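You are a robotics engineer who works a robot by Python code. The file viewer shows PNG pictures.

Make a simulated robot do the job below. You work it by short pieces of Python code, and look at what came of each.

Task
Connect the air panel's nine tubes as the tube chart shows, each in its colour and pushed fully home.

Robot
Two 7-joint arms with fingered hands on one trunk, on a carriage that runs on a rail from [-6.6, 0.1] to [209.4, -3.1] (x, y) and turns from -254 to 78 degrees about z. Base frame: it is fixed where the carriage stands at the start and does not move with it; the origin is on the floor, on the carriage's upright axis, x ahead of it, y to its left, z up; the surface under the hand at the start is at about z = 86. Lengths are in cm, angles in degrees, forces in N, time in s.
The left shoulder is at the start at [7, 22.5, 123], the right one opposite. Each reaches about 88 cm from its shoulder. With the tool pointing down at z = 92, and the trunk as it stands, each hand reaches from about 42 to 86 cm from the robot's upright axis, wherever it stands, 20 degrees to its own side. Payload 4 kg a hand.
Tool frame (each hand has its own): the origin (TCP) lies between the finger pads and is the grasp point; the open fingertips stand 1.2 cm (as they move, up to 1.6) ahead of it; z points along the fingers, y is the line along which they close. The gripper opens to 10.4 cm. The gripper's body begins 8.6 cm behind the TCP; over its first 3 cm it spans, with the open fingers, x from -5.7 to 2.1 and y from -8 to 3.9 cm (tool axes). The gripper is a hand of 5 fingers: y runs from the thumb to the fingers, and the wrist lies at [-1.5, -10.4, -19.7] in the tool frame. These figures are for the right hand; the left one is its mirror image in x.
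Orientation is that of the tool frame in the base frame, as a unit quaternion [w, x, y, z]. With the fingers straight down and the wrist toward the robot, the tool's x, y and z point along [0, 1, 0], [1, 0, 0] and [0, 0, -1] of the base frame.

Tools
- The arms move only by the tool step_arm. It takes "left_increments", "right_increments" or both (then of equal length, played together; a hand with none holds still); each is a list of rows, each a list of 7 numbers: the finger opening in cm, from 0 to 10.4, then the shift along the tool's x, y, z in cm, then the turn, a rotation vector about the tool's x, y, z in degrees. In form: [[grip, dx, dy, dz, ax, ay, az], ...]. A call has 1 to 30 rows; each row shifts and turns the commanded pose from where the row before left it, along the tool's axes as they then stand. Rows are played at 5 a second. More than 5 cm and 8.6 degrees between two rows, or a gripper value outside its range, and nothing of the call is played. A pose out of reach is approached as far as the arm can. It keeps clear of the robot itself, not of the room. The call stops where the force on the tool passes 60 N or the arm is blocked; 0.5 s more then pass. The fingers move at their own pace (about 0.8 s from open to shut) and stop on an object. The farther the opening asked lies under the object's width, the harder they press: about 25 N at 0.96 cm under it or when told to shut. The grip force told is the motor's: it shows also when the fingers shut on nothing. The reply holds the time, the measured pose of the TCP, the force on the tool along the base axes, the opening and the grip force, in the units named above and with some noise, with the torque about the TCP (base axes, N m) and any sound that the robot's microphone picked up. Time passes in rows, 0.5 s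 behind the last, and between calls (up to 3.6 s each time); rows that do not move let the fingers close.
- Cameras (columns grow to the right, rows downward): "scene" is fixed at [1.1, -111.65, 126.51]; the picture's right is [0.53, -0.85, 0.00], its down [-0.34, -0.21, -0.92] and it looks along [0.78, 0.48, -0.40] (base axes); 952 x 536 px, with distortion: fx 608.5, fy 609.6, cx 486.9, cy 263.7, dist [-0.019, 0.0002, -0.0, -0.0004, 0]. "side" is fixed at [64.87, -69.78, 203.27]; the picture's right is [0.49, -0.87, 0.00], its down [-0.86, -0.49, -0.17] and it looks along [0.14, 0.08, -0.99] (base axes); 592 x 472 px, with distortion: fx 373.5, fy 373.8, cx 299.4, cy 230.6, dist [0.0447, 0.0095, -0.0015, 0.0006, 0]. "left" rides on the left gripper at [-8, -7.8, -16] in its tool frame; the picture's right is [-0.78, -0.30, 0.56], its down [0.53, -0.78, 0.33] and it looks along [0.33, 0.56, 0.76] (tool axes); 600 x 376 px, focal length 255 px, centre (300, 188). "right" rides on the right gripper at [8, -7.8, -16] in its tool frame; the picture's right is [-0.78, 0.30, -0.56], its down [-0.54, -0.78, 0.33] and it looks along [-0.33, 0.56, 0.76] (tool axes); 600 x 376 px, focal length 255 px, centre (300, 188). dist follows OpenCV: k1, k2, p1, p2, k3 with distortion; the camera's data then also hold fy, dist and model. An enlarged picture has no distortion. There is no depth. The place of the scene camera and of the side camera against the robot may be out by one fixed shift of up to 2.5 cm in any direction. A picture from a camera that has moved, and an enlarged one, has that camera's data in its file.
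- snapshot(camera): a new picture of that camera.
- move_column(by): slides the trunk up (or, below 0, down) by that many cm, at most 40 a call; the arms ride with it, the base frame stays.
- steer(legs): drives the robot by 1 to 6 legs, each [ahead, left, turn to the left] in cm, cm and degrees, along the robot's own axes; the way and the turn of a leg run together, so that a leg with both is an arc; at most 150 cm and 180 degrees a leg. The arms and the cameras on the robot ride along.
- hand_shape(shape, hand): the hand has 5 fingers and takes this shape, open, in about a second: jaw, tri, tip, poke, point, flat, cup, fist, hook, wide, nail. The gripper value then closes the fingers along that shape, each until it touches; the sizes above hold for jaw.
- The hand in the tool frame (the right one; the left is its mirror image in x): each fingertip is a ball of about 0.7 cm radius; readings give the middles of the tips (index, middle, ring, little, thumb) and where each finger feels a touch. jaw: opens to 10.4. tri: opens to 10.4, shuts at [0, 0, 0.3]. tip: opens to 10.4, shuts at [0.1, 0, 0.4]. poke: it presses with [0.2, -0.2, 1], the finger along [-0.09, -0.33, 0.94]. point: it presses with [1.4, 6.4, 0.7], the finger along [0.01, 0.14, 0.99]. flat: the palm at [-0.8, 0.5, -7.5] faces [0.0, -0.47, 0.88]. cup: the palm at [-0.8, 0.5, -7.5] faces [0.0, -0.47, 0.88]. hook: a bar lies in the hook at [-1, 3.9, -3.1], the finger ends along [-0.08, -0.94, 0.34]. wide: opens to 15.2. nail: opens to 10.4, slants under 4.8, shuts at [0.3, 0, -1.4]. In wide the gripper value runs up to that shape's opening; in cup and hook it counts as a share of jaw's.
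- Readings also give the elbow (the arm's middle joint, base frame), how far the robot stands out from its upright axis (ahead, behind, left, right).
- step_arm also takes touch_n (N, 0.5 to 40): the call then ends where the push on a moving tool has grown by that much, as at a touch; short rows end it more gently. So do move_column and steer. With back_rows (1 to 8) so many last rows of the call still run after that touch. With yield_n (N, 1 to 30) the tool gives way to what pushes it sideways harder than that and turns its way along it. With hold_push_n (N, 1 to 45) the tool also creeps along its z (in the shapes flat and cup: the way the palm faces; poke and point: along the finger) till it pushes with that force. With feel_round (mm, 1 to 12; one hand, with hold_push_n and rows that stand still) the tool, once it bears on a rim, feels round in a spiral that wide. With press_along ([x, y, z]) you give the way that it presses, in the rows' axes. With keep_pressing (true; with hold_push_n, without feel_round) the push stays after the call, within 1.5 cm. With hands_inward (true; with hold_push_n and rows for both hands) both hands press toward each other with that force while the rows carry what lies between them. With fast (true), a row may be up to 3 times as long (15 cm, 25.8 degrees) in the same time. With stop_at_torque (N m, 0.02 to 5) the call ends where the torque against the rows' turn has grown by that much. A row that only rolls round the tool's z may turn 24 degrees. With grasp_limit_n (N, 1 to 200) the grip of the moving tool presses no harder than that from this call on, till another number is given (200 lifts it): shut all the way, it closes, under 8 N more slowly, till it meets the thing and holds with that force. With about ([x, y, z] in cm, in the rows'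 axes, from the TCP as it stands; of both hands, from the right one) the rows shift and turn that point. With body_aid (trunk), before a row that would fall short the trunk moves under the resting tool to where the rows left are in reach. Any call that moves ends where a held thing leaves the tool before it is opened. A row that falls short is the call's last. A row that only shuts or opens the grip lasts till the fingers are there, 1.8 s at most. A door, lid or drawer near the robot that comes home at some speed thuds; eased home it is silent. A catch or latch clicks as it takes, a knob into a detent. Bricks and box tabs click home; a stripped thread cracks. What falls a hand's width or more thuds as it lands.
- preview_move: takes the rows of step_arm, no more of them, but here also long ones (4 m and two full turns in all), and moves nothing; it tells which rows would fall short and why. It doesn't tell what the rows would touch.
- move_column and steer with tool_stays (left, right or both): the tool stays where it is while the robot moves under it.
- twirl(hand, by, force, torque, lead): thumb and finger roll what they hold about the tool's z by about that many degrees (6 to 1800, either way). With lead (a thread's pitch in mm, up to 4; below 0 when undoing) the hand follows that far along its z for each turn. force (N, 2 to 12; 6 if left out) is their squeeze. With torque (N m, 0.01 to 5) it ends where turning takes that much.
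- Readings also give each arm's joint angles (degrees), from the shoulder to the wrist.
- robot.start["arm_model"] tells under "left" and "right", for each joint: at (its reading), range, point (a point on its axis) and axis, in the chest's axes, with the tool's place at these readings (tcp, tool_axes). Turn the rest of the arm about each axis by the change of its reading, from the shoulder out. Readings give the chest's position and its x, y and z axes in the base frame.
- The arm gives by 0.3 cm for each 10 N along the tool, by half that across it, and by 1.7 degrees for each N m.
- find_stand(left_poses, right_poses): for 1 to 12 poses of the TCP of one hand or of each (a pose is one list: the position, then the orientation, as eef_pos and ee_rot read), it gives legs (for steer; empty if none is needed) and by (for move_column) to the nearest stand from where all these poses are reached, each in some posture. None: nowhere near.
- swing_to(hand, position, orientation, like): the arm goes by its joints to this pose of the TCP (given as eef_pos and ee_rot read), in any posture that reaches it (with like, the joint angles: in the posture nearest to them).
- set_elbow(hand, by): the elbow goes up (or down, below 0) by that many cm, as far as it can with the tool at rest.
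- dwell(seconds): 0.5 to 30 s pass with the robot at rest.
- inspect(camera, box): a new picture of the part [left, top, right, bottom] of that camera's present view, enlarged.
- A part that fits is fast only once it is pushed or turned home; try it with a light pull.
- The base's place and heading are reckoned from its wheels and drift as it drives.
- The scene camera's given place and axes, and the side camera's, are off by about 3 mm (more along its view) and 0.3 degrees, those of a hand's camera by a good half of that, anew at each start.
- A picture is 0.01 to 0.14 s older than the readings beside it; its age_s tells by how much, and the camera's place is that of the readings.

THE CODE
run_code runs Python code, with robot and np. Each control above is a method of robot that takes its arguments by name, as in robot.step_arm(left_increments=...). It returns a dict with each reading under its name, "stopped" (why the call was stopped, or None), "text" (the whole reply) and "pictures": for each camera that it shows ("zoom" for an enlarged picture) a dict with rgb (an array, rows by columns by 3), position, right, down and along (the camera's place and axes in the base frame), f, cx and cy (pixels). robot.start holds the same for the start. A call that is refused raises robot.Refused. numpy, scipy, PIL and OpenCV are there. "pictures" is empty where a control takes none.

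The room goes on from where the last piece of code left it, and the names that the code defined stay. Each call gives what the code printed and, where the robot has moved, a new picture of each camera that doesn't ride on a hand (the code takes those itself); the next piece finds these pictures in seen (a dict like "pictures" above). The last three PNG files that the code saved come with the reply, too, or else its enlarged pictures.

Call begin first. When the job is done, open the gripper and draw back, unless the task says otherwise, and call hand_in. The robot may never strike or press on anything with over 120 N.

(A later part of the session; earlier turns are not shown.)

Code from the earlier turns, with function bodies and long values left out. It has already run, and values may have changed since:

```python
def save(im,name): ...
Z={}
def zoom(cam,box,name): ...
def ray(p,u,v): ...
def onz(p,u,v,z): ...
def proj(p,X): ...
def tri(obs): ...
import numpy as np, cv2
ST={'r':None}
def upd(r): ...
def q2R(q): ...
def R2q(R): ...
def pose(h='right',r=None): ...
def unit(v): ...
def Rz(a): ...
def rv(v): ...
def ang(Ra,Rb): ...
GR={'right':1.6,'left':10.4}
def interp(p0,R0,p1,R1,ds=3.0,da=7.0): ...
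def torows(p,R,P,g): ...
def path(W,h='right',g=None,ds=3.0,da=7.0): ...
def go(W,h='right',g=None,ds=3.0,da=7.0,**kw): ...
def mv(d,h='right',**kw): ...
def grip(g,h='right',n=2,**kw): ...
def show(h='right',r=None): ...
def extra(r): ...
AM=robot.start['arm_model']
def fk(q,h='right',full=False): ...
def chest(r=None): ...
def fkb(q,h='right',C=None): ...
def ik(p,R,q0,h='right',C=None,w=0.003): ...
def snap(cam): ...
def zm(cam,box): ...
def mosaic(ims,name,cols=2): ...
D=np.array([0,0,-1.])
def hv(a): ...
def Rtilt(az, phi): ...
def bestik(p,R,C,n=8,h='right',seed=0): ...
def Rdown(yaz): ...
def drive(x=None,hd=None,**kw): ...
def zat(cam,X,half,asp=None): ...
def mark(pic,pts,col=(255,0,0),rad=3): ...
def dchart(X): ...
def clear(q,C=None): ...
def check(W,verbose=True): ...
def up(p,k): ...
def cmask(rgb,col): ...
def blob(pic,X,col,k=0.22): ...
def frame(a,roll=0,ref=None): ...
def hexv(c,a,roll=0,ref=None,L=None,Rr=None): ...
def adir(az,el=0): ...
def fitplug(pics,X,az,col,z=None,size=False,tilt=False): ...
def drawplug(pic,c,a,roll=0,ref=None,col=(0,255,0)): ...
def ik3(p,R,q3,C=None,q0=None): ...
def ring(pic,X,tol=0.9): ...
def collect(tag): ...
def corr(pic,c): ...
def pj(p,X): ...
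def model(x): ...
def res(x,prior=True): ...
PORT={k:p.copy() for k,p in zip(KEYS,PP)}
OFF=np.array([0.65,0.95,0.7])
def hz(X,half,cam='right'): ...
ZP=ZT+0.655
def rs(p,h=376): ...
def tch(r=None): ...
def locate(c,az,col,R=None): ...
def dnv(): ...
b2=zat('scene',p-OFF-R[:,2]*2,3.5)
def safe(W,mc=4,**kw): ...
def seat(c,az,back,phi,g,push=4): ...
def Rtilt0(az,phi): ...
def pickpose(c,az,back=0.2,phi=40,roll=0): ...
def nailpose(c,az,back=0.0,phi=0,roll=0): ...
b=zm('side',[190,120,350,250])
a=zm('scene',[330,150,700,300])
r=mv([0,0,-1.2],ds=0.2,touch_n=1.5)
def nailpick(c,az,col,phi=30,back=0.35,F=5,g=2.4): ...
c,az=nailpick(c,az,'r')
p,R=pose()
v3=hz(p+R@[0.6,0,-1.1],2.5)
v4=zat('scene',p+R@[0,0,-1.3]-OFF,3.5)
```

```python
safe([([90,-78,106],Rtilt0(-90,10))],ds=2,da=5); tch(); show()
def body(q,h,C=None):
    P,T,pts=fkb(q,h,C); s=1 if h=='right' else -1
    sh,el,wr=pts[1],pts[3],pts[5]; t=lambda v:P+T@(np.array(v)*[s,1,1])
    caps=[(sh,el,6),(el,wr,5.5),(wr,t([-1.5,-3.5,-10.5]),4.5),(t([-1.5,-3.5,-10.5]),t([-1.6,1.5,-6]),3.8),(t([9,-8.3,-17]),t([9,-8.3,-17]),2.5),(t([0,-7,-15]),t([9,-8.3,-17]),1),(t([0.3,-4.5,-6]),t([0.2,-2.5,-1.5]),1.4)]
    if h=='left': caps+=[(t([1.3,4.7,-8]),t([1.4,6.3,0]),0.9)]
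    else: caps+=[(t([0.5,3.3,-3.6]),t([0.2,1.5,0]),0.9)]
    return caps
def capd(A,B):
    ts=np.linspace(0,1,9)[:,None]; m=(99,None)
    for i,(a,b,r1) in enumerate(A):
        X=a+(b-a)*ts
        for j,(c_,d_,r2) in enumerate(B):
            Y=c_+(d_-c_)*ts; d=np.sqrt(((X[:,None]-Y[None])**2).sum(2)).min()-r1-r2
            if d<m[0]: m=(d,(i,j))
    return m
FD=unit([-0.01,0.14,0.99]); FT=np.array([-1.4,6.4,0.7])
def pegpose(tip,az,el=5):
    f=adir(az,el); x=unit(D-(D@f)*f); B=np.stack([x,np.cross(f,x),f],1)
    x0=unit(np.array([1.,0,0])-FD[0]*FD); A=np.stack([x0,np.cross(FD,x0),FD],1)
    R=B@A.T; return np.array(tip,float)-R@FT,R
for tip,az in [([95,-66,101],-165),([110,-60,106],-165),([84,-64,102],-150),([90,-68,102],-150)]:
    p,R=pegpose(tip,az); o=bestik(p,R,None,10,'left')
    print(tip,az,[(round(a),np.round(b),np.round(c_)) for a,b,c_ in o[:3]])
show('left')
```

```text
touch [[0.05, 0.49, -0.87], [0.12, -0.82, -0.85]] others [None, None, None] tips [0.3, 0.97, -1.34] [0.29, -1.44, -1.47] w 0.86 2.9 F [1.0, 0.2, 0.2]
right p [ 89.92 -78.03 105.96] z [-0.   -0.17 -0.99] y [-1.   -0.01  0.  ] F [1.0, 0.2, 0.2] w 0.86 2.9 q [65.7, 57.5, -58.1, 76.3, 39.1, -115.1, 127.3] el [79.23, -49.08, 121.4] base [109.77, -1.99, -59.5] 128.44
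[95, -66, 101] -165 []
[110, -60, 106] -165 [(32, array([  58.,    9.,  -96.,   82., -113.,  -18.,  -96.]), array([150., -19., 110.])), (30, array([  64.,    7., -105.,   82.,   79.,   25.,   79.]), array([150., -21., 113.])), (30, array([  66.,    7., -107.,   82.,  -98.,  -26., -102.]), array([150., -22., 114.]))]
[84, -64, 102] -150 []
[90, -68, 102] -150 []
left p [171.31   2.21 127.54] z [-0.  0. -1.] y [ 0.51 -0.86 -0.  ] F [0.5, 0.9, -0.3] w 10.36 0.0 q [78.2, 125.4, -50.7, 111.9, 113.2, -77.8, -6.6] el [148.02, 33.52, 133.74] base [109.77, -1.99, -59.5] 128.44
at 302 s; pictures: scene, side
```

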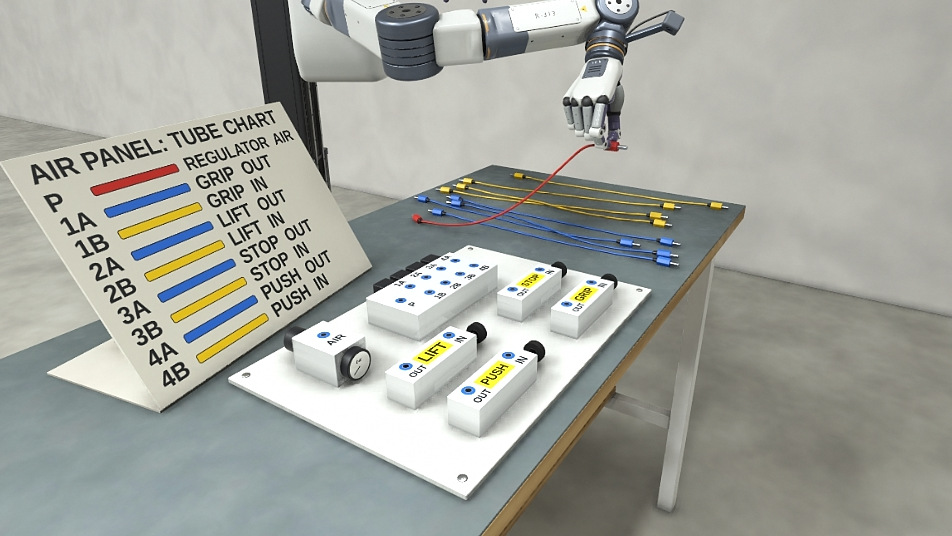

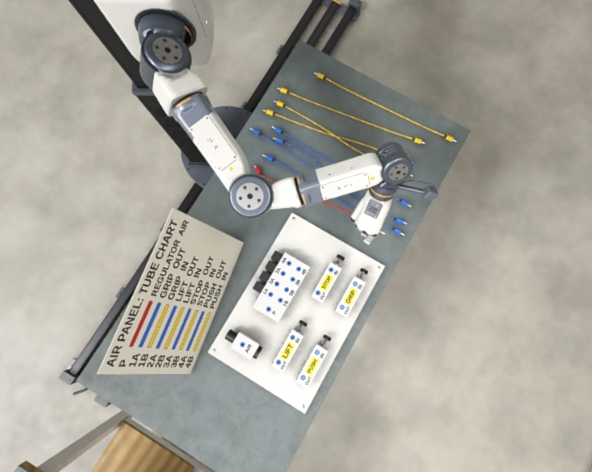

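```python
rgL=np.array(AM['left']['range'])
def lik(p,R,C,q0=(58,9,-96,82,-113,-18,-96)):
    q,e=ik(np.array(p,float),R,q0,'left',C,w=0.0005); return q,e,float(np.min(np.minimum(q-rgL[:,0],rgL[:,1]-q)))
for hd in (-60,-70,-80,-90):
  for x in (104,112):
    C=(np.array([x,-1.9,128]),Rz(hd)); s=''
    for tip,az in [([95,-66,103],-165),([92,-60,103],-165),([92,-62,103],-140),([84,-60,103],-150)]:
        p,R=pegpose(tip,az); q,e,m=lik(p,R,C); s+=f' | e{e:.1f} m{m:.0f} J2 {q[1]:.0f} J4 {q[3]:.0f}'
    print(hd,x,s)
```

```text
-60 104  | e0.0 m12 J2 -11 J4 57 | e0.0 m16 J2 -7 J4 72 | e0.0 m6 J2 -17 J4 69 | e1.2 m3 J2 -20 J4 66
-60 112  | e1.0 m3 J2 -20 J4 52 | e0.0 m5 J2 -18 J4 61 | e4.3 m3 J2 -20 J4 67 | e7.5 m3 J2 -20 J4 69
-70 104  | e0.0 m25 J2 2 J4 69 | e0.0 m27 J2 4 J4 81 | e0.0 m6 J2 -8 J4 77 | e0.0 m9 J2 -14 J4 71
-70 112  | e0.0 m13 J2 -10 J4 60 | e0.0 m15 J2 -8 J4 71 | e0.4 m3 J2 -20 J4 63 | e3.4 m3 J2 -20 J4 65
-80 104  | e0.0 m37 J2 14 J4 79 | e0.0 m30 J2 15 J4 89 | e0.0 m4 J2 2 J4 85 | e0.0 m8 J2 -4 J4 79
-80 112  | e0.0 m26 J2 3 J4 71 | e0.0 m22 J2 3 J4 80 | e0.0 m3 J2 -12 J4 71 | e0.0 m5 J2 -18 J4 63
-90 104  | e0.0 m40 J2 27 J4 89 | e0.0 m27 J2 26 J4 97 | e0.0 m3 J2 12 J4 92 | e0.0 m6 J2 5 J4 87
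-90 112  | e0.0 m33 J2 15 J4 81 | e0.0 m20 J2 13 J4 89 | e0.0 m3 J2 -2 J4 79 | e0.0 m4 J2 -8 J4 72
at 302 s; pictures: none, as the robot has not moved
```

```python
upd(robot.move_column(by=5,tool_stays='right')); drive(106,-64,tool_stays='right'); show(); tch(); print('chart',clear(ST['r']['right_joint angles']))
upd(robot.hand_shape(shape='point',hand='left')); print(ST['r']['left_fingertips'],ST['r']['left_grip_width'])
pW,RW=pegpose([120,-58,108],-165); qW,e,m=lik(pW,RW,None,(64,7,-105,82,79,25,79)); print(qW,e,m,capd(body(qW,'left'),body(ST['r']['right_joint angles'],'right')))
r=upd(robot.swing_to(hand='left',position=list(map(float,pW)),orientation=R2q(RW),like=list(map(float,qW)))); show('left'); print(r['left_fingertips'],r['left_grip_width'])
a=zat('scene',[122,-55,106],14); mosaic([a],'a')
```

```text
right p [ 89.93 -77.95 105.9 ] z [-0.   -0.18 -0.98] y [-1.  0.  0.] F [0.2, 0.2, -0.5] w 0.86 3.0 q [66.1, 43.9, -61.3, 67.5, 35.2, -112.0, 130.0] el [79.3, -49.02, 123.42] base [106.08, -1.98, -64.2] 133.19
  touch [[0.03, 0.47, -0.92], [0.17, -0.78, -1.07]] others [None, None, None] tips [0.3, 0.97, -1.34] [0.29, -1.44, -1.47] w 0.86 3.0 F [0.2, 0.2, -0.5]
chart 15.245221801125972
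[[-1.35, 6.54, -0.07], [0.95, -0.66, -5.47], [2.51, -1.0, -5.96], [3.66, -1.14, -6.06], [-1.74, 3.76, -2.53]] 0.03
[  71.16   25.94 -116.61   84.77   67.14   39.08   96.99] 5.922705807386683e-05 30.394436271854133 (np.float64(24.29888803006015), (7, 1))
Traceback (most recent call last):
  File "code40", line 4, in <module>
    r=upd(robot.swing_to(hand='left',position=list(map(float,pW)),orientation=R2q(RW),like=list(map(float,qW)))); show('left'); print(r['left_fingertips'],r['left_grip_width'])
          ~~~~~~~~~~~~~~^^^^^^^^^^^^^^^^^^^^^^^^^^^^^^^^^^^^^^^^^^^^^^^^^^^^^^^^^^^^^^^^^^^^^^^^^^^^^^^^^^^^^^^
Refused: it found no way there; nothing moved
at 307 s; pictures: scene, side
```

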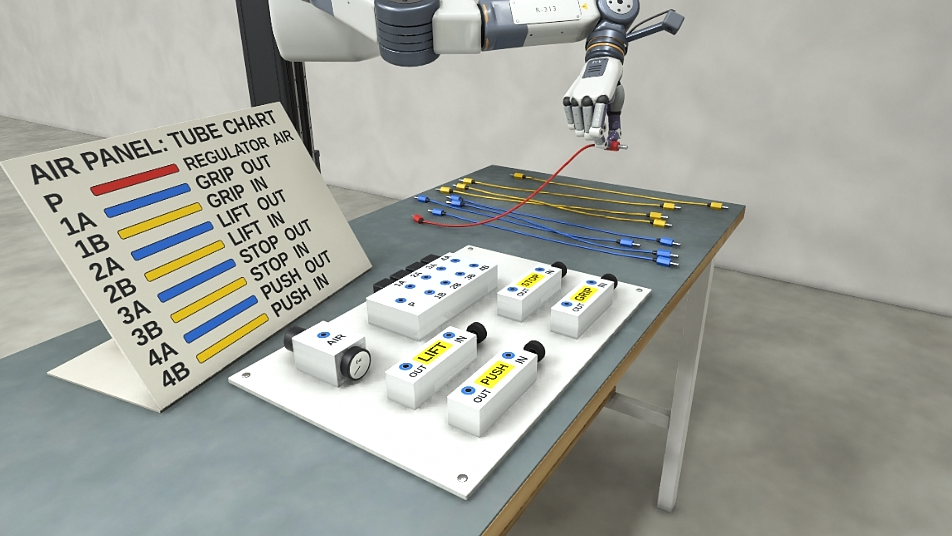

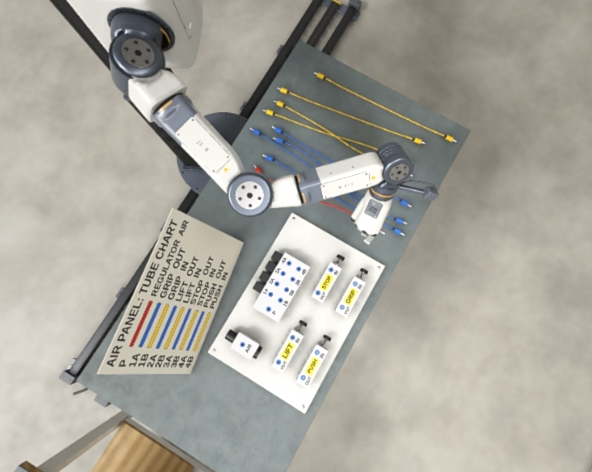

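```python
q0=np.array(ST['r']['left_joint angles'])
for t in np.linspace(0,1,7):
    q=q0+(qW-q0)*t; P_,T_,pts=fkb(q,'left'); print(round(t,2),P_,pts[3],pts[5],round(capd(body(q,'left'),body(ST['r']['right_joint angles'],'right'))[0],1))
def jswing(h,q1,n=3):
    q0=np.array(ST['r'][h+'_joint angles'])
    for t in np.linspace(0,1,n+1)[1:]:
        q=q0+(np.array(q1)-q0)*t; P_,T_,_=fkb(q,h)
        r=upd(robot.swing_to(hand=h,position=list(map(float,P_)),orientation=R2q(T_),like=list(map(float,q))))
        if r['stopped']: break
    return r
```

```text
0.0 [167.57  -2.52 132.54] [147.1   30.57 138.33] [164.4    7.47 152.3 ] 33.0
0.17 [171.53 -16.76 127.15] [154.7   24.36 136.26] [169.79  -2.71 144.46] 33.0
0.33 [170.24 -31.   121.09] [160.04  16.36 133.63] [170.49 -13.89 135.49] 33.0
0.5 [163.33 -43.44 115.22] [162.67   7.3  130.64] [166.54 -24.22 126.2 ] 33.0
0.67 [151.25 -52.1  110.48] [162.44  -2.03 127.55] [158.84 -32.22 117.38] 33.0
0.83 [135.74 -55.14 107.52] [159.42 -10.85 124.65] [148.81 -37.12 109.64] 33.0
1.0 [119.81 -51.59 106.48] [153.93 -18.47 122.22] [137.96 -38.89 103.37] 24.3
at 307 s; pictures: none, as the robot has not moved
```

```python
r=jswing('left',qW,3); show('left'); print(r['left_fingertips'],r['left_grip_width'])
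a=zat('scene',[122,-55,106],12); b=zat('side',[122,-52,106],16)
r=grip(10.4,'left',3); print(r['left_fingertips'],r['left_grip_width'])
a2=zat('scene',[122,-55,106],12); b2=zat('side',[122,-52,106],16)
mosaic([rs(a),rs(b),rs(a2),rs(b2)],'a'); tch()
```

```text
Traceback (most recent call last):
  File "code42", line 1, in <module>
    r=jswing('left',qW,3); show('left'); print(r['left_fingertips'],r['left_grip_width'])
  File "code41", line 8, in jswing
    r=upd(robot.swing_to(hand=h,position=list(map(float,P_)),orientation=R2q(T_),like=list(map(float,q))))
          ~~~~~~~~~~~~~~^^^^^^^^^^^^^^^^^^^^^^^^^^^^^^^^^^^^^^^^^^^^^^^^^^^^^^^^^^^^^^^^^^^^^^^^^^^^^^^^^
Refused: it found no way there; nothing moved
at 311 s; pictures: scene, side
```

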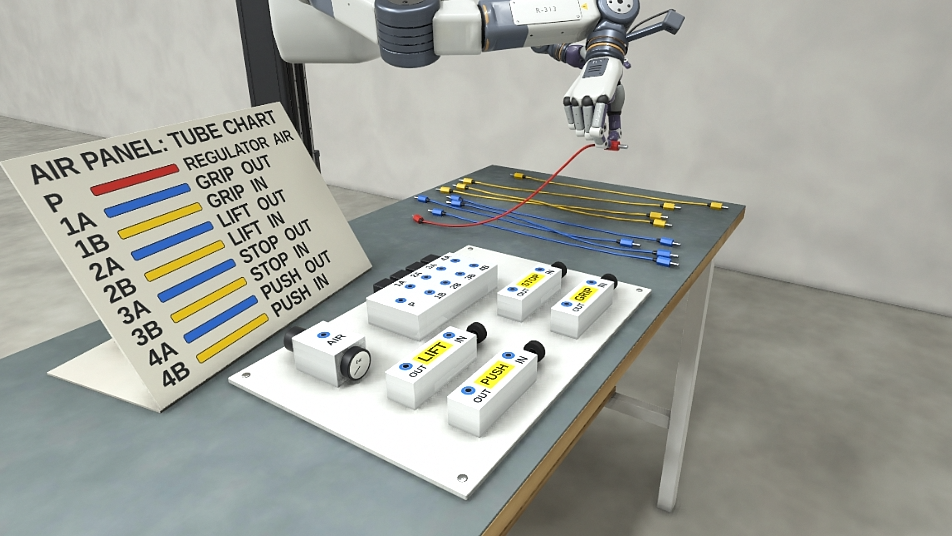

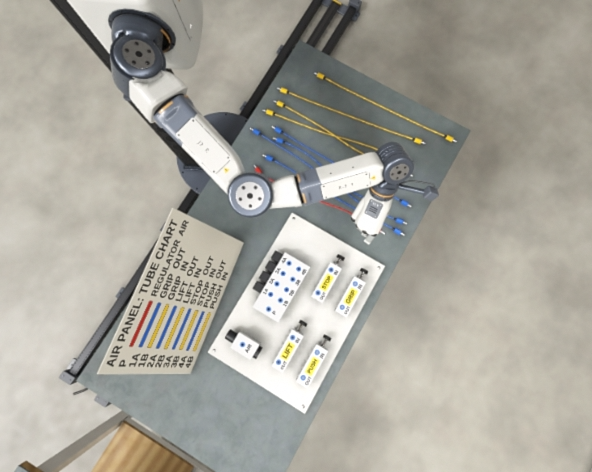

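```python
r=upd(robot.dwell(seconds=0.5)); show('left'); GR['left']=0.0
for tip,az in [([120,-58,108],-165),([120,-58,108],-150),([125,-50,112],-150),([98,-65,105],-165)]:
    p,R=pegpose(tip,az); rows,P=path([(p,R)],'left'); print(len(rows),robot.preview_move(left_increments=rows[:30])['text'].split('\nleft fingertips')[0])
```

```text
left p [151.38 -52.04 110.26] z [-0.66 -0.57 -0.49] y [ 0.59 -0.8   0.13] F [0.36, -0.2, 0.14] w 9.62 0.0 q [74.9, 59.2, -96.3, 94.0, 86.9, 0.5, 58.7] el [162.62, -2.63, 127.5] base [106.08, -1.98, -64.2] 132.74
11 every row is in reach
12 every row is in reach
10 every row is in reach
19 every row is in reach
at 312 s; pictures: scene, side
```

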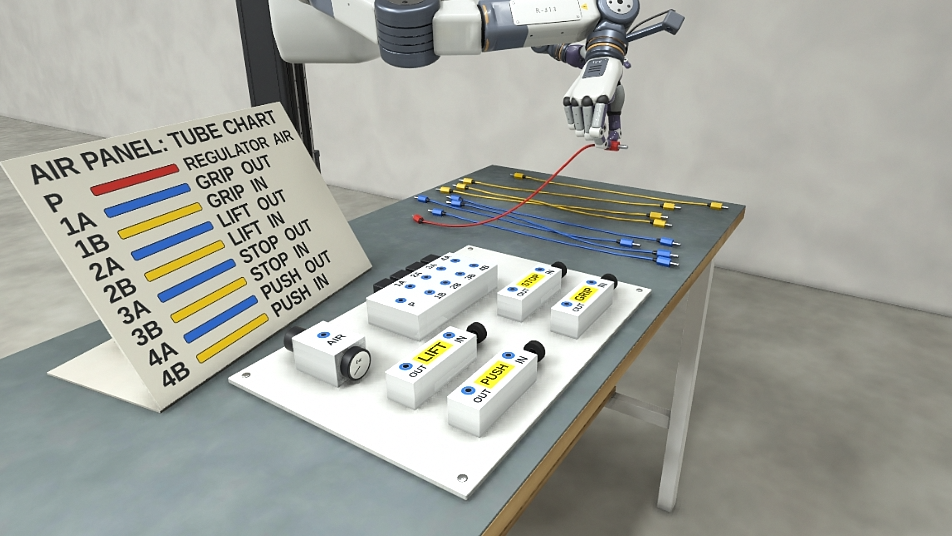

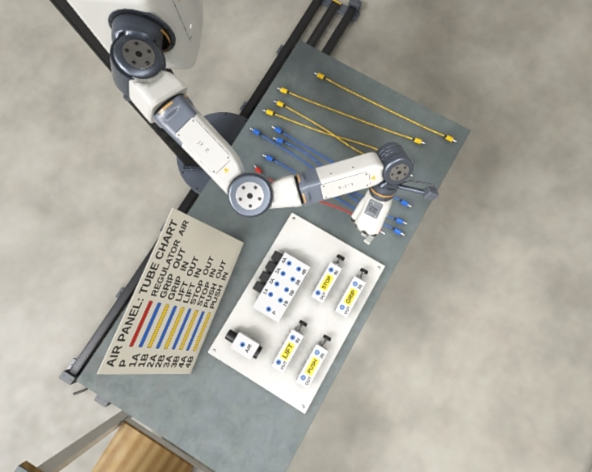

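```python
pW,RW=pegpose([120,-58,108],-165); r=go([(pW,RW)],'left',g=10.4,touch_n=8); show('left'); print(r['left_fingertips'],r['left_grip_width'])
a=zat('scene',[126,-55,106],12); b=zat('side',[122,-52,106],16); l1=snap('left')
r=grip(0,'left',3); print(r['left_fingertips'],r['left_grip_width']); l2=snap('left')
a2=zat('scene',[126,-55,106],12); b2=zat('side',[122,-52,106],16)
mosaic([rs(a,300),rs(b,300),rs(l1,300),rs(a2,300),rs(b2,300),rs(l2,300)],'a',3); tch()
```

```text
left p [119.72 -51.53 106.63] z [-0.99 -0.13  0.07] y [ 0.13 -0.99  0.01] F [0.8, -0.1, 0.5] w 9.62 0.1 q [70.3, 26.7, -115.0, 85.8, 66.4, 37.6, 96.7] el [154.04, -18.21, 121.8] base [106.08, -1.98, -64.2] 133.17
[[-1.27, 6.26, -0.02], [0.97, -0.7, -5.69], [2.53, -1.07, -6.35], [3.68, -1.05, -6.65], [-1.7, 3.17, -2.79]] 9.62
[[-1.27, 6.26, -0.02], [0.97, -0.7, -5.69], [2.53, -1.07, -6.35], [3.68, -1.05, -6.65], [-1.7, 3.17, -2.79]] 9.62
  touch [[0.1, 0.47, -0.93], [0.11, -0.89, -0.91]] others [None, None, None] tips [0.3, 0.97, -1.34] [0.29, -1.44, -1.47] w 0.76 2.9 F [-0.1, -0.04, -0.17]
at 330 s; pictures: scene, side, a.png
```

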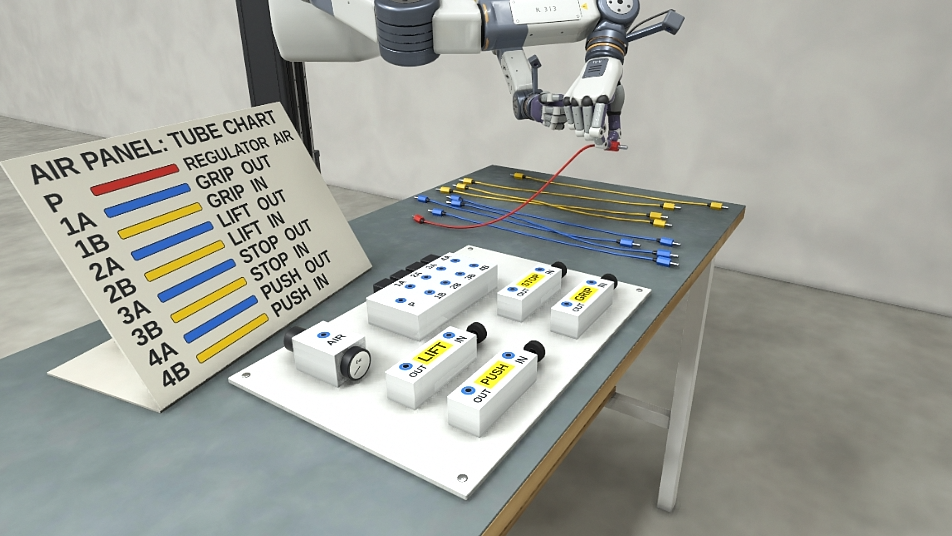

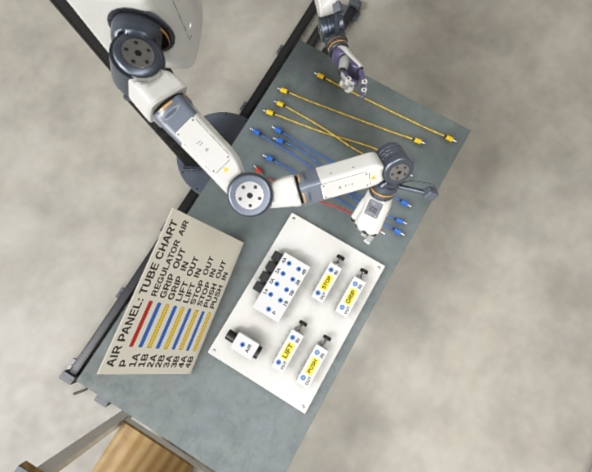

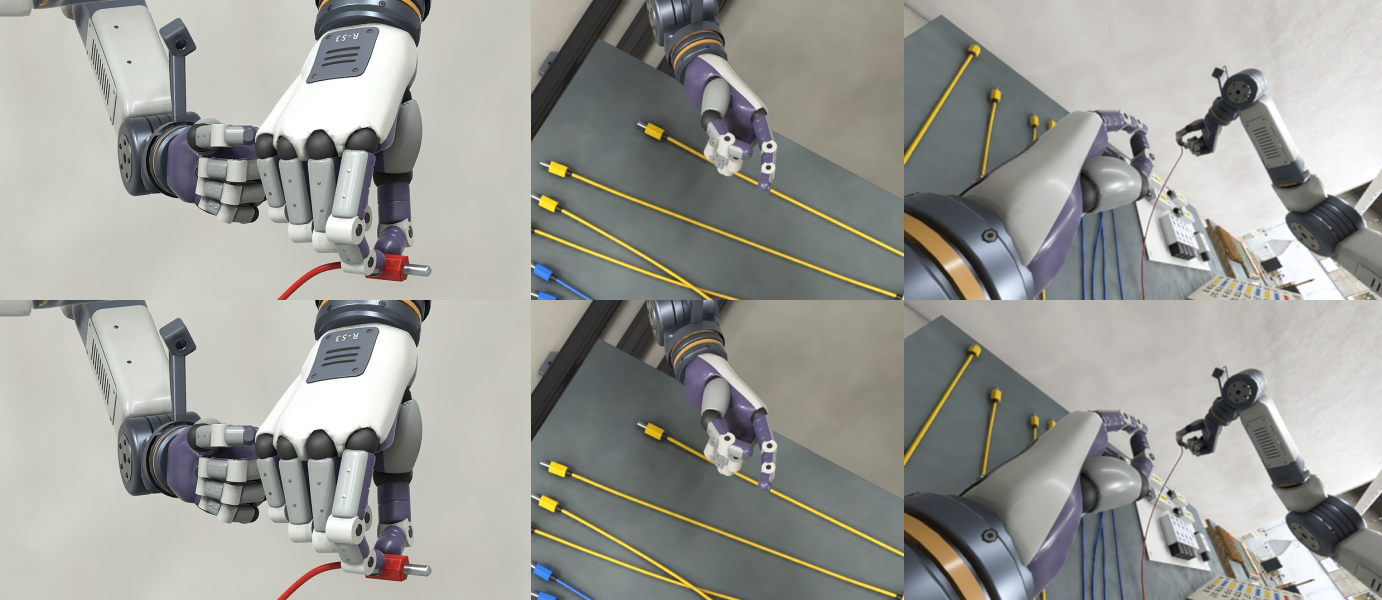

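```python
NG=np.array([0.2,-0.15,-0.95])   # plug axis point in the nail notch (tool frame)
def lgo(W,mc=1.5,**kw):
    rows,P=path(W,'left'); q=ST['r']['left_joint angles']; BR=body(ST['r']['right_joint angles'],'right'); m=(99,None); em=0
    for p,R in P:
        q,e=ik(p,R,q,'left'); d=capd(body(q,'left'),BR); m=min(m,d,key=lambda t:t[0]); em=max(em,e)
    t=robot.preview_move(left_increments=rows[:30])['text'].split('\nleft fingertips')[0]
    if m[0]<mc or em>0.3 or 'every row' not in t: print('LEFT NOT SAFE',m,em,t); raise RuntimeError('unsafe left')
    print('left gap',round(m[0],1),m[1]); return go(W,'left',**kw)
R=Rtilt0(-90,3); X=np.array([97,-74,105.5]); safe([(X-R@NG,R)],ds=1.5,da=4); show(); tch()
p1,RL=pegpose([106,-62,97.5],-165); p2,_=pegpose([93.3,-65.5,97.5],-165); p3,_=pegpose([93.3,-65.5,104.5],-165)
lgo([(p1,RL),(p2,RL)],ds=2); show('left')
a=zat('scene',[96,-67,101],10); b=zat('side',[96,-67,101],14); mosaic([rs(a,476),b],'a')
```

```text
right p [ 96.91 -73.81 104.5 ] z [ 0.   -0.06 -1.  ] y [-1. -0. -0.] F [0.0, 0.7, -0.2] w 0.74 2.8 q [73.2, 38.4, -75.9, 66.7, 50.7, -115.0, 138.6] el [82.75, -50.56, 125.64] base [106.08, -1.98, -64.2] 133.28
  touch [[0.11, 0.53, -0.9], [0.13, -0.82, -0.92]] others [None, None, None] tips [0.3, 0.97, -1.34] [0.29, -1.44, -1.47] w 0.74 2.8 F [0.0, 0.7, -0.2]
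LEFT NOT SAFE (np.float64(9.532001237394708), (7, 7)) 0.6823561200106032 left hand would fall short: row 11, 12 (row 11: the arm would meet the robot's body; short by 1.5 cm and 0.0 degrees; the last pose is in reach with the trunk moved by -10.0 cm; with body_aid the robot looks for a place from which the rows are in reach)
Traceback (most recent call last):
  File "code45", line 11, in <module>
    lgo([(p1,RL),(p2,RL)],ds=2); show('left')
    ~~~^^^^^^^^^^^^^^^^^^^^^^^^
  File "code45", line 7, in lgo
    if m[0]<mc or em>0.3 or 'every row' not in t: print('LEFT NOT SAFE',m,em,t); raise RuntimeError('unsafe left')
                                                                                 ^^^^^^^^^^^^^^^^^^^^^^^^^^^^^^^^^
RuntimeError: unsafe left
at 332 s; pictures: scene, side
```

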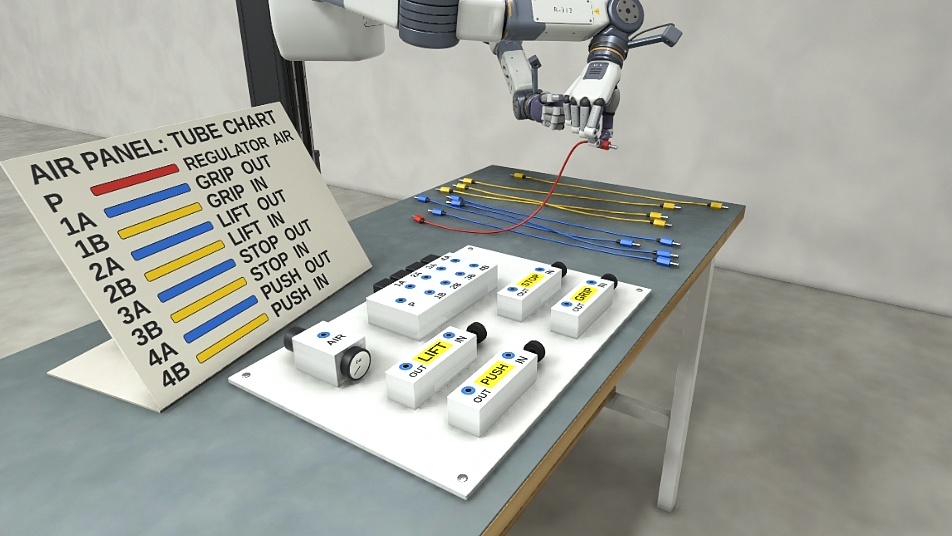

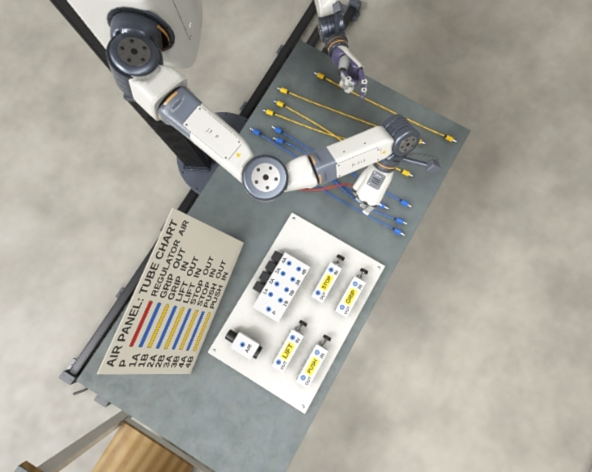

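```python
R=Rtilt0(-75,30); safe([(np.array([103,-77,112])-R@NG,R),(np.array([101.5,-71,120])-R@NG,R)],ds=1.5,da=4); tch()
drive(None,-70,tool_stays='right'); show(); show('left')
p1,RL=pegpose([110,-61,105],-165); p2,_=pegpose([96.6,-65,105],-165)
lgo([(p1,RL),(p2,RL)],ds=2); show('left')
a=zat('scene',[98,-60,106],17); b=snap('left'); mosaic([rs(a,476),b],'a')
```

```text
miss 0.33 0.4
  touch [[0.18, 0.46, -0.89], [0.14, -0.81, -0.89]] others [None, None, None] tips [0.3, 0.97, -1.34] [0.29, -1.44, -1.47] w 0.74 2.6 F [0.0, 0.3, 0.1]
right p [101.67 -71.48 119.02] z [ 0.13 -0.48 -0.87] y [-0.97 -0.26  0.  ] F [0.2, -0.1, 0.3] w 0.74 3.2 q [88.2, 39.2, -84.2, 95.5, 45.1, -113.5, 150.1] el [78.27, -48.8, 132.75] base [106.0, -1.54, -69.9] 133.42
left p [114.76 -52.54 106.69] z [-1.   -0.03  0.07] y [ 0.03 -1.    0.  ] F [-0.1, 0.7, -0.4] w 9.62 0.1 q [70.1, 26.7, -115.0, 85.5, 66.2, 37.7, 96.8] el [152.59, -22.64, 122.0] base [106.0, -1.54, -69.9] 133.42
left gap 14.2 (7, 3)
left p [ 96.33 -58.51 103.42] z [-0.99 -0.11  0.08] y [ 0.11 -0.99  0.01] F [-0.3, 0.1, 0.1] w 9.62 0.0 q [56.4, -1.1, -103.1, 63.1, 78.5, 28.9, 78.2] el [136.39, -27.3, 114.25] base [106.0, -1.54, -69.9] 133.38
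at 340 s; pictures: scene, side, a.png
```

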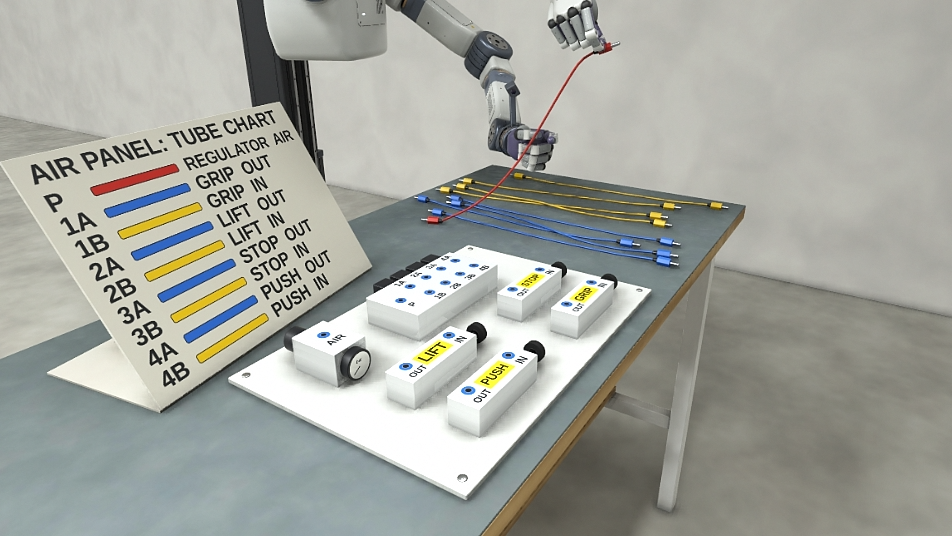

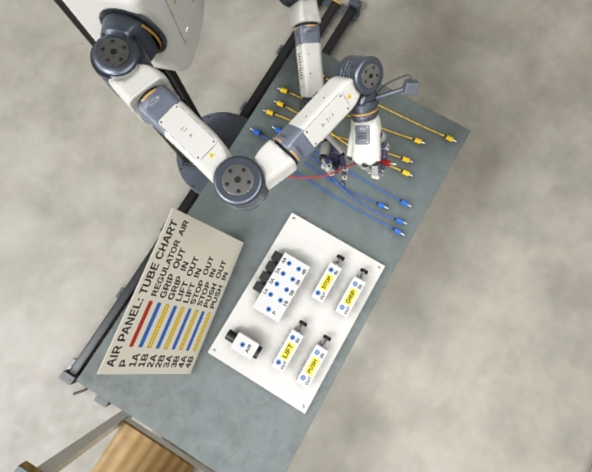

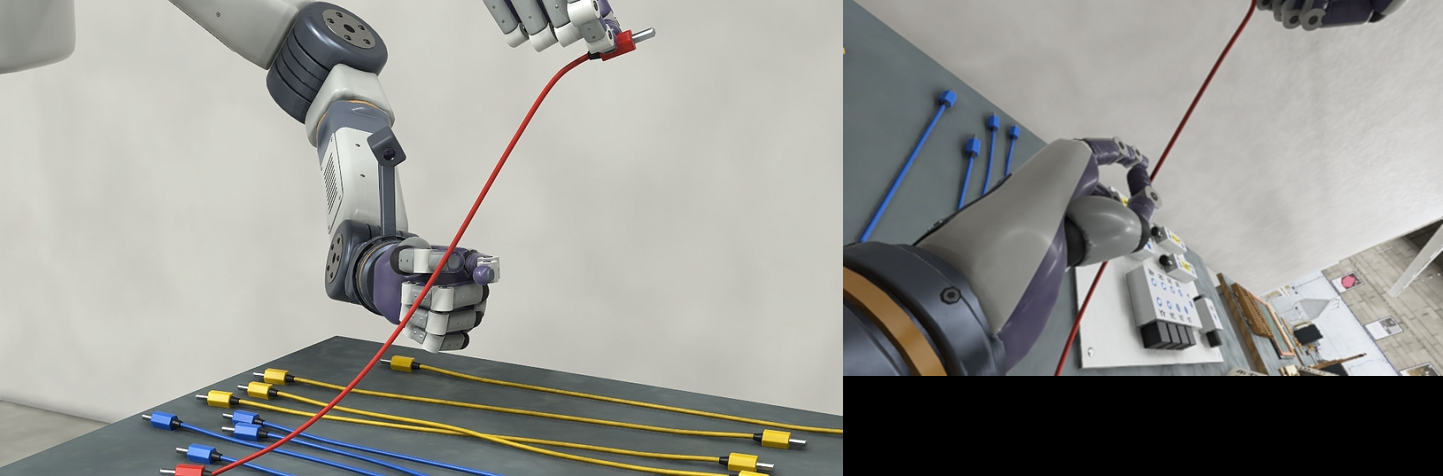

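```python
def rsafe(W,mg=1.0,**kw):
    rows,P=path(W); q=ST['r']['right_joint angles']; BL=body(ST['r']['left_joint angles'],'left'); m=(99,None)
    for p,R in P:
        q,e=ik(p,R,q); m=min(m,capd(body(q,'right'),BL),key=lambda t:t[0])
    if m[0]<mg: print('ARMS TOO CLOSE',m); raise RuntimeError('arms close')
    if m[0]<6: print('gap',round(m[0],1),m[1])
    return safe(W,**kw)
R1=Rtilt0(-70,25); R2=Rtilt0(-70,5)
rsafe([(np.array([105.5,-72,116])-R1@NG,R1),(np.array([105,-73,106.5])-R2@NG,R2)],ds=1,da=3); tch(); show(); print(ST['r'].get('left_touch'))
a=zat('scene',[100,-64,102],12); b=zm('left',[200,60,440,280]); mosaic([rs(a,476),b],'a')
```

```text
gap 5.7 (3, 7)
  touch [[0.09, 0.48, -0.92], [0.4, -0.83, -0.94]] others [None, None, None] tips [0.3, 0.97, -1.34] [0.29, -1.44, -1.47] w 0.74 3.0 F [0.4, -0.1, 0.5]
right p [104.75 -73.   105.6 ] z [ 0.03 -0.08 -1.  ] y [-0.94 -0.34  0.  ] F [0.4, -0.1, 0.5] w 0.74 3.0 q [80.8, 25.2, -88.3, 66.7, 52.2, -106.1, 130.7] el [86.4, -49.38, 128.32] base [106.0, -1.54, -69.9] 133.27
None
at 344 s; pictures: scene, side, a.png
```

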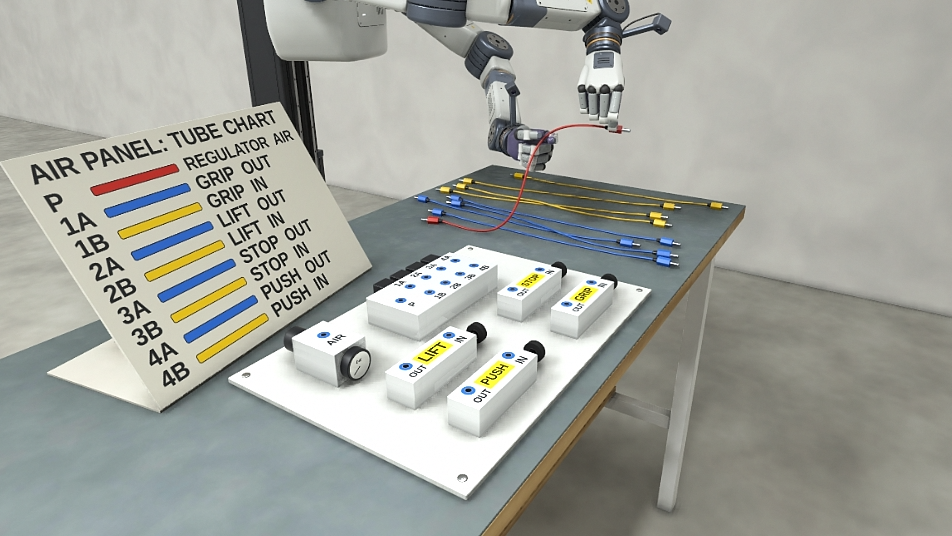

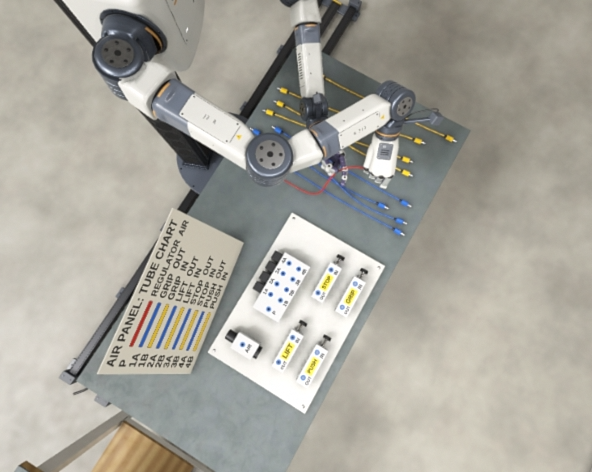

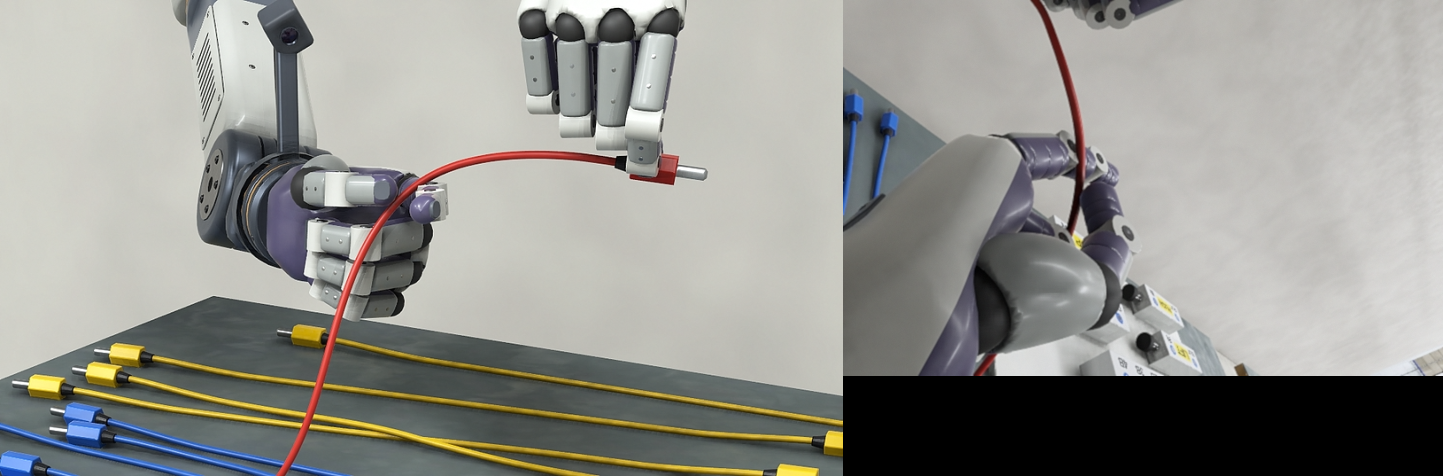

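```python
R2=Rtilt(-70,15); rsafe([(np.array([104.8,-72.5,102])-R2@NG,R2)],ds=1,da=3); tch()
grip(3.0,n=3,grasp_limit_n=200); p,R=pose(); rsafe([(p-R[:,2]*6,R)],ds=1.5); upd(robot.dwell(seconds=1.5))
a=zat('scene',[102,-68,102],8); b=hz([103,-71,99],5); mosaic([rs(a,376),b],'a'); Z['a']=a; Z['b']=b
```

```text
ARMS TOO CLOSE (np.float64(0.6388963284497494), (2, 7))
Traceback (most recent call last):
  File "code48", line 1, in <module>
    R2=Rtilt(-70,15); rsafe([(np.array([104.8,-72.5,102])-R2@NG,R2)],ds=1,da=3); tch()
                      ~~~~~^^^^^^^^^^^^^^^^^^^^^^^^^^^^^^^^^^^^^^^^^^^^^^^^^^^^
  File "code47", line 5, in rsafe
    if m[0]<mg: print('ARMS TOO CLOSE',m); raise RuntimeError('arms close')
                                           ^^^^^^^^^^^^^^^^^^^^^^^^^^^^^^^^
RuntimeError: arms close
at 344 s; pictures: none, as the robot has not moved
```

```python
def Rtilt0(az,phi):
    h=hv(az); f=np.radians(phi); z=np.sin(f)*h+np.cos(f)*D; x=np.cos(f)*h-np.sin(f)*D
    return np.stack([x,np.cross(z,x),z],1)
R2=Rtilt0(-70,-12); rsafe([(np.array([104.8,-72.5,102.5])-R2@NG,R2)],ds=1,da=3); tch()
grip(3.0,n=3,grasp_limit_n=200); p,R=pose(); rsafe([(p-R[:,2]*6,R)],ds=1.5); upd(robot.dwell(seconds=1.5))
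a=zat('scene',[102,-68,102],8); b=hz([103,-71,99],5); mosaic([rs(a,376),b],'a'); Z['a']=a; Z['b']=b
```

```text
gap 4.9 (3, 7)
  touch [[0.08, 0.52, -0.88], [0.27, -0.84, -0.94]] others [None, None, None] tips [0.3, 0.97, -1.34] [0.27, -1.3, -1.55] w 0.74 3.1 F [-0.1, -0.2, 1.3]
at 350 s; pictures: scene, side, a.png
```

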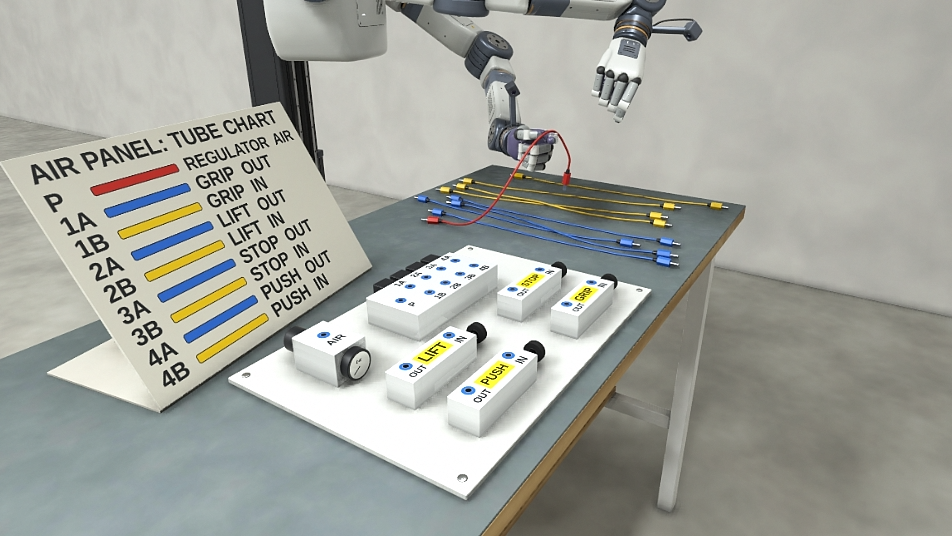

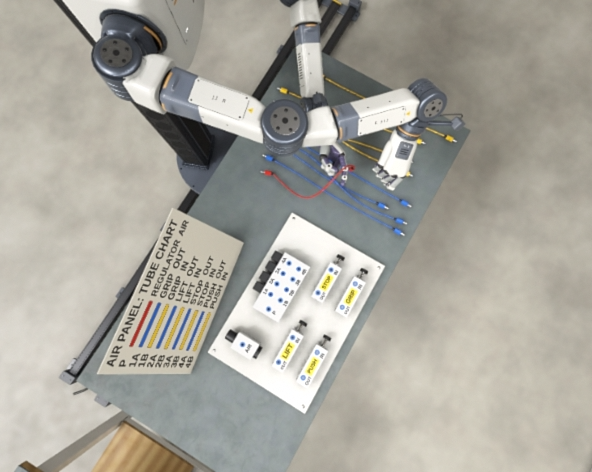

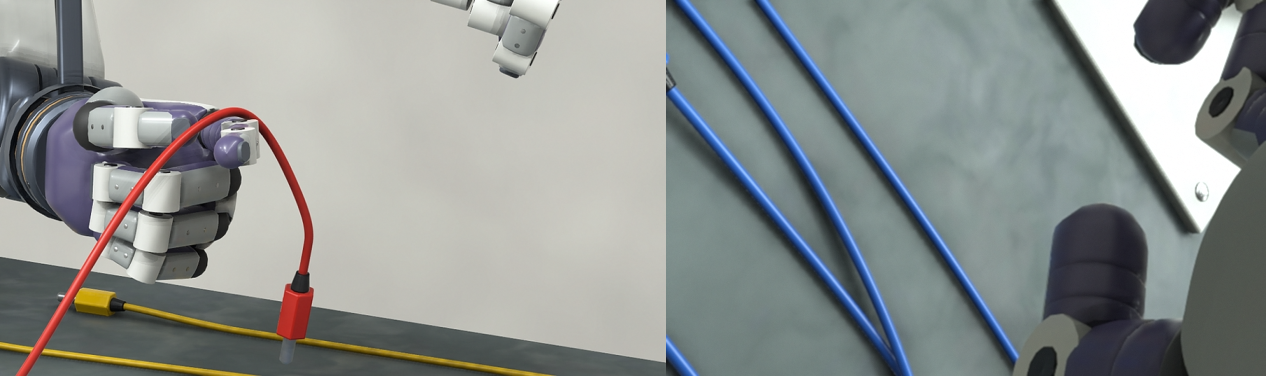

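```python
rsafe([([92,-76,116],Rtilt0(-90,20)),([72,-72,118],Rtilt(-165,50))]); upd(robot.hand_shape(shape='tip',hand='right')); grip(2.6); show()
drive(None,-80,tool_stays='left'); show(); show('left'); print('chart',clear(ST['r']['right_joint angles']))
p2,RL=pegpose([88,-68,105],-165); p3,_=pegpose([88,-66,96.5],-165)
lgo([(p2,RL)],ds=1); lgo([(p3,RL)],ds=0.8,touch_n=6); show('left')
a=zat('scene',[92,-62,93],12); mosaic([a],'a')
```

```text
right p [ 71.92 -72.03 117.94] z [-0.74 -0.2  -0.64] y [ 0.26 -0.96 -0.  ] F [0.21, 0.06, -0.01] w 2.62 0.1 q [111.0, 76.2, -117.2, 106.7, 32.9, -77.3, 28.1] el [60.06, -36.3, 136.06] base [106.0, -1.54, -69.9] 133.42
right p [ 60.25 -65.23 118.06] z [-0.76 -0.07 -0.64] y [ 0.09 -1.   -0.01] F [0.0, -0.2, 0.1] w 2.62 0.2 q [111.1, 76.2, -117.1, 106.7, 33.0, -77.3, 28.0] el [54.69, -27.95, 135.96] base [105.81, -1.52, -79.4] 133.35
left p [ 96.54 -58.7  103.56] z [-0.99 -0.12  0.08] y [ 0.12 -0.99  0.01] F [-0.5, 0.3, -0.3] w 9.62 0.1 q [52.6, 12.4, -95.3, 74.6, 87.2, 28.1, 63.3] el [139.4, -29.49, 112.8] base [105.81, -1.52, -79.4] 133.35
chart 16.942775368596212
left gap 17.8 (6, 4)
left gap 20.2 (6, 4)
left p [ 87.94 -59.53  95.08] z [-0.99 -0.11  0.07] y [ 0.11 -0.99  0.01] F [-1.0, 0.2, -0.2] w 9.62 0.0 q [45.4, -10.6, -98.7, 37.4, 65.7, 36.4, 86.4] el [125.18, -28.64, 110.0] base [105.81, -1.52, -79.5] 133.47
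at 367 s; pictures: scene, side, a.png
```

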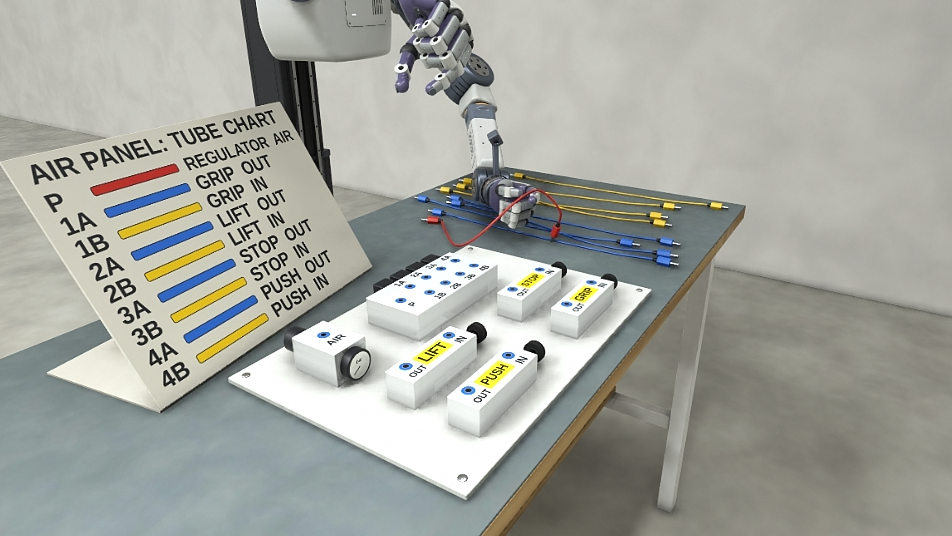

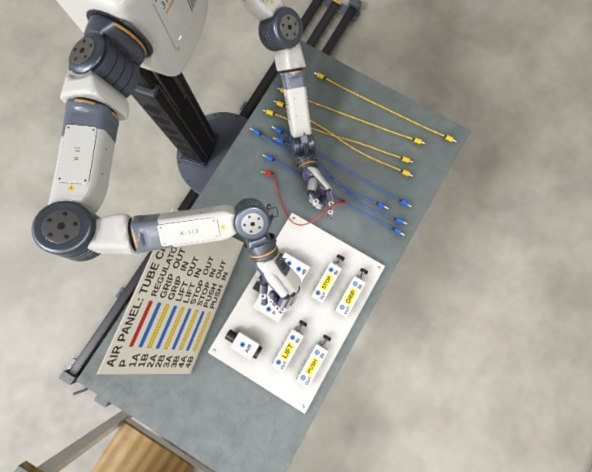

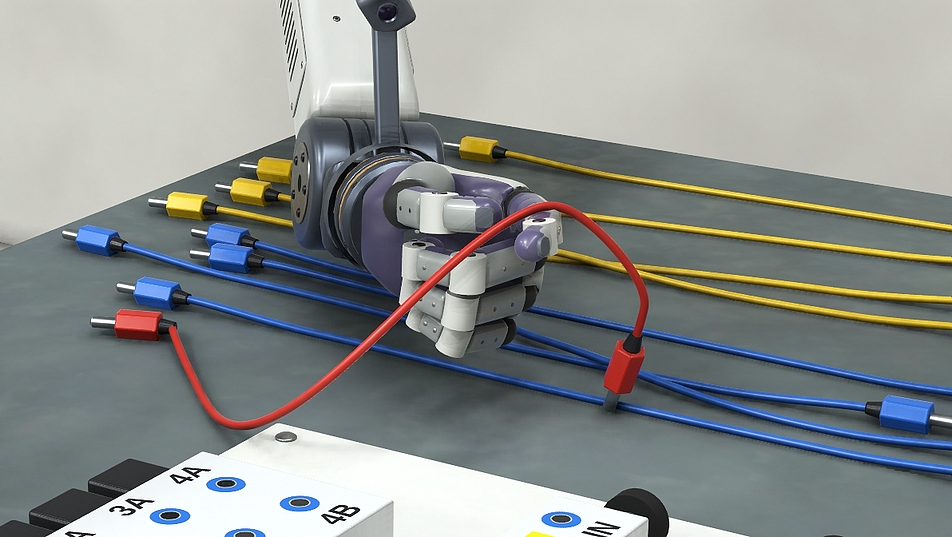

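```python
p1,R1=pegpose([89,-66,91.5],-150,-50); p2,R2=pegpose([96,-62,95],-150,-60); p3,_=pegpose([104,-58,106],-150,-60)
upd(robot.move_column(by=-4,tool_stays='both')); print('chart',clear(ST['r']['right_joint angles']))
lgo([(p1,R1)],ds=1,da=3,touch_n=6); a=zat('scene',[92,-62,91],10)
lgo([(p2,R2),(p3,R2)],ds=1.2,da=3); show('left')
b=zat('scene',[92,-62,93],12); mosaic([rs(a),rs(b)],'a')
```

```text
chart 14.76091176927265
LEFT NOT SAFE (np.float64(11.421709597625249), (4, 4)) 2.111336791807977 left hand would fall short: row 6, 7, 8, 9 (row 6: joint 5 at its end (1 is at the shoulder); short by 0.3 cm and 6.0 degrees; another posture of the arm reaches the last pose; with body_aid the robot looks for a place from which the rows are in reach)
Traceback (most recent call last):
  File "code51", line 3, in <module>
    lgo([(p1,R1)],ds=1,da=3,touch_n=6); a=zat('scene',[92,-62,91],10)
    ~~~^^^^^^^^^^^^^^^^^^^^^^^^^^^^^^^
  File "code45", line 7, in lgo
    if m[0]<mc or em>0.3 or 'every row' not in t: print('LEFT NOT SAFE',m,em,t); raise RuntimeError('unsafe left')
                                                                                 ^^^^^^^^^^^^^^^^^^^^^^^^^^^^^^^^^
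RuntimeError: unsafe left
at 368 s; pictures: scene, side
```

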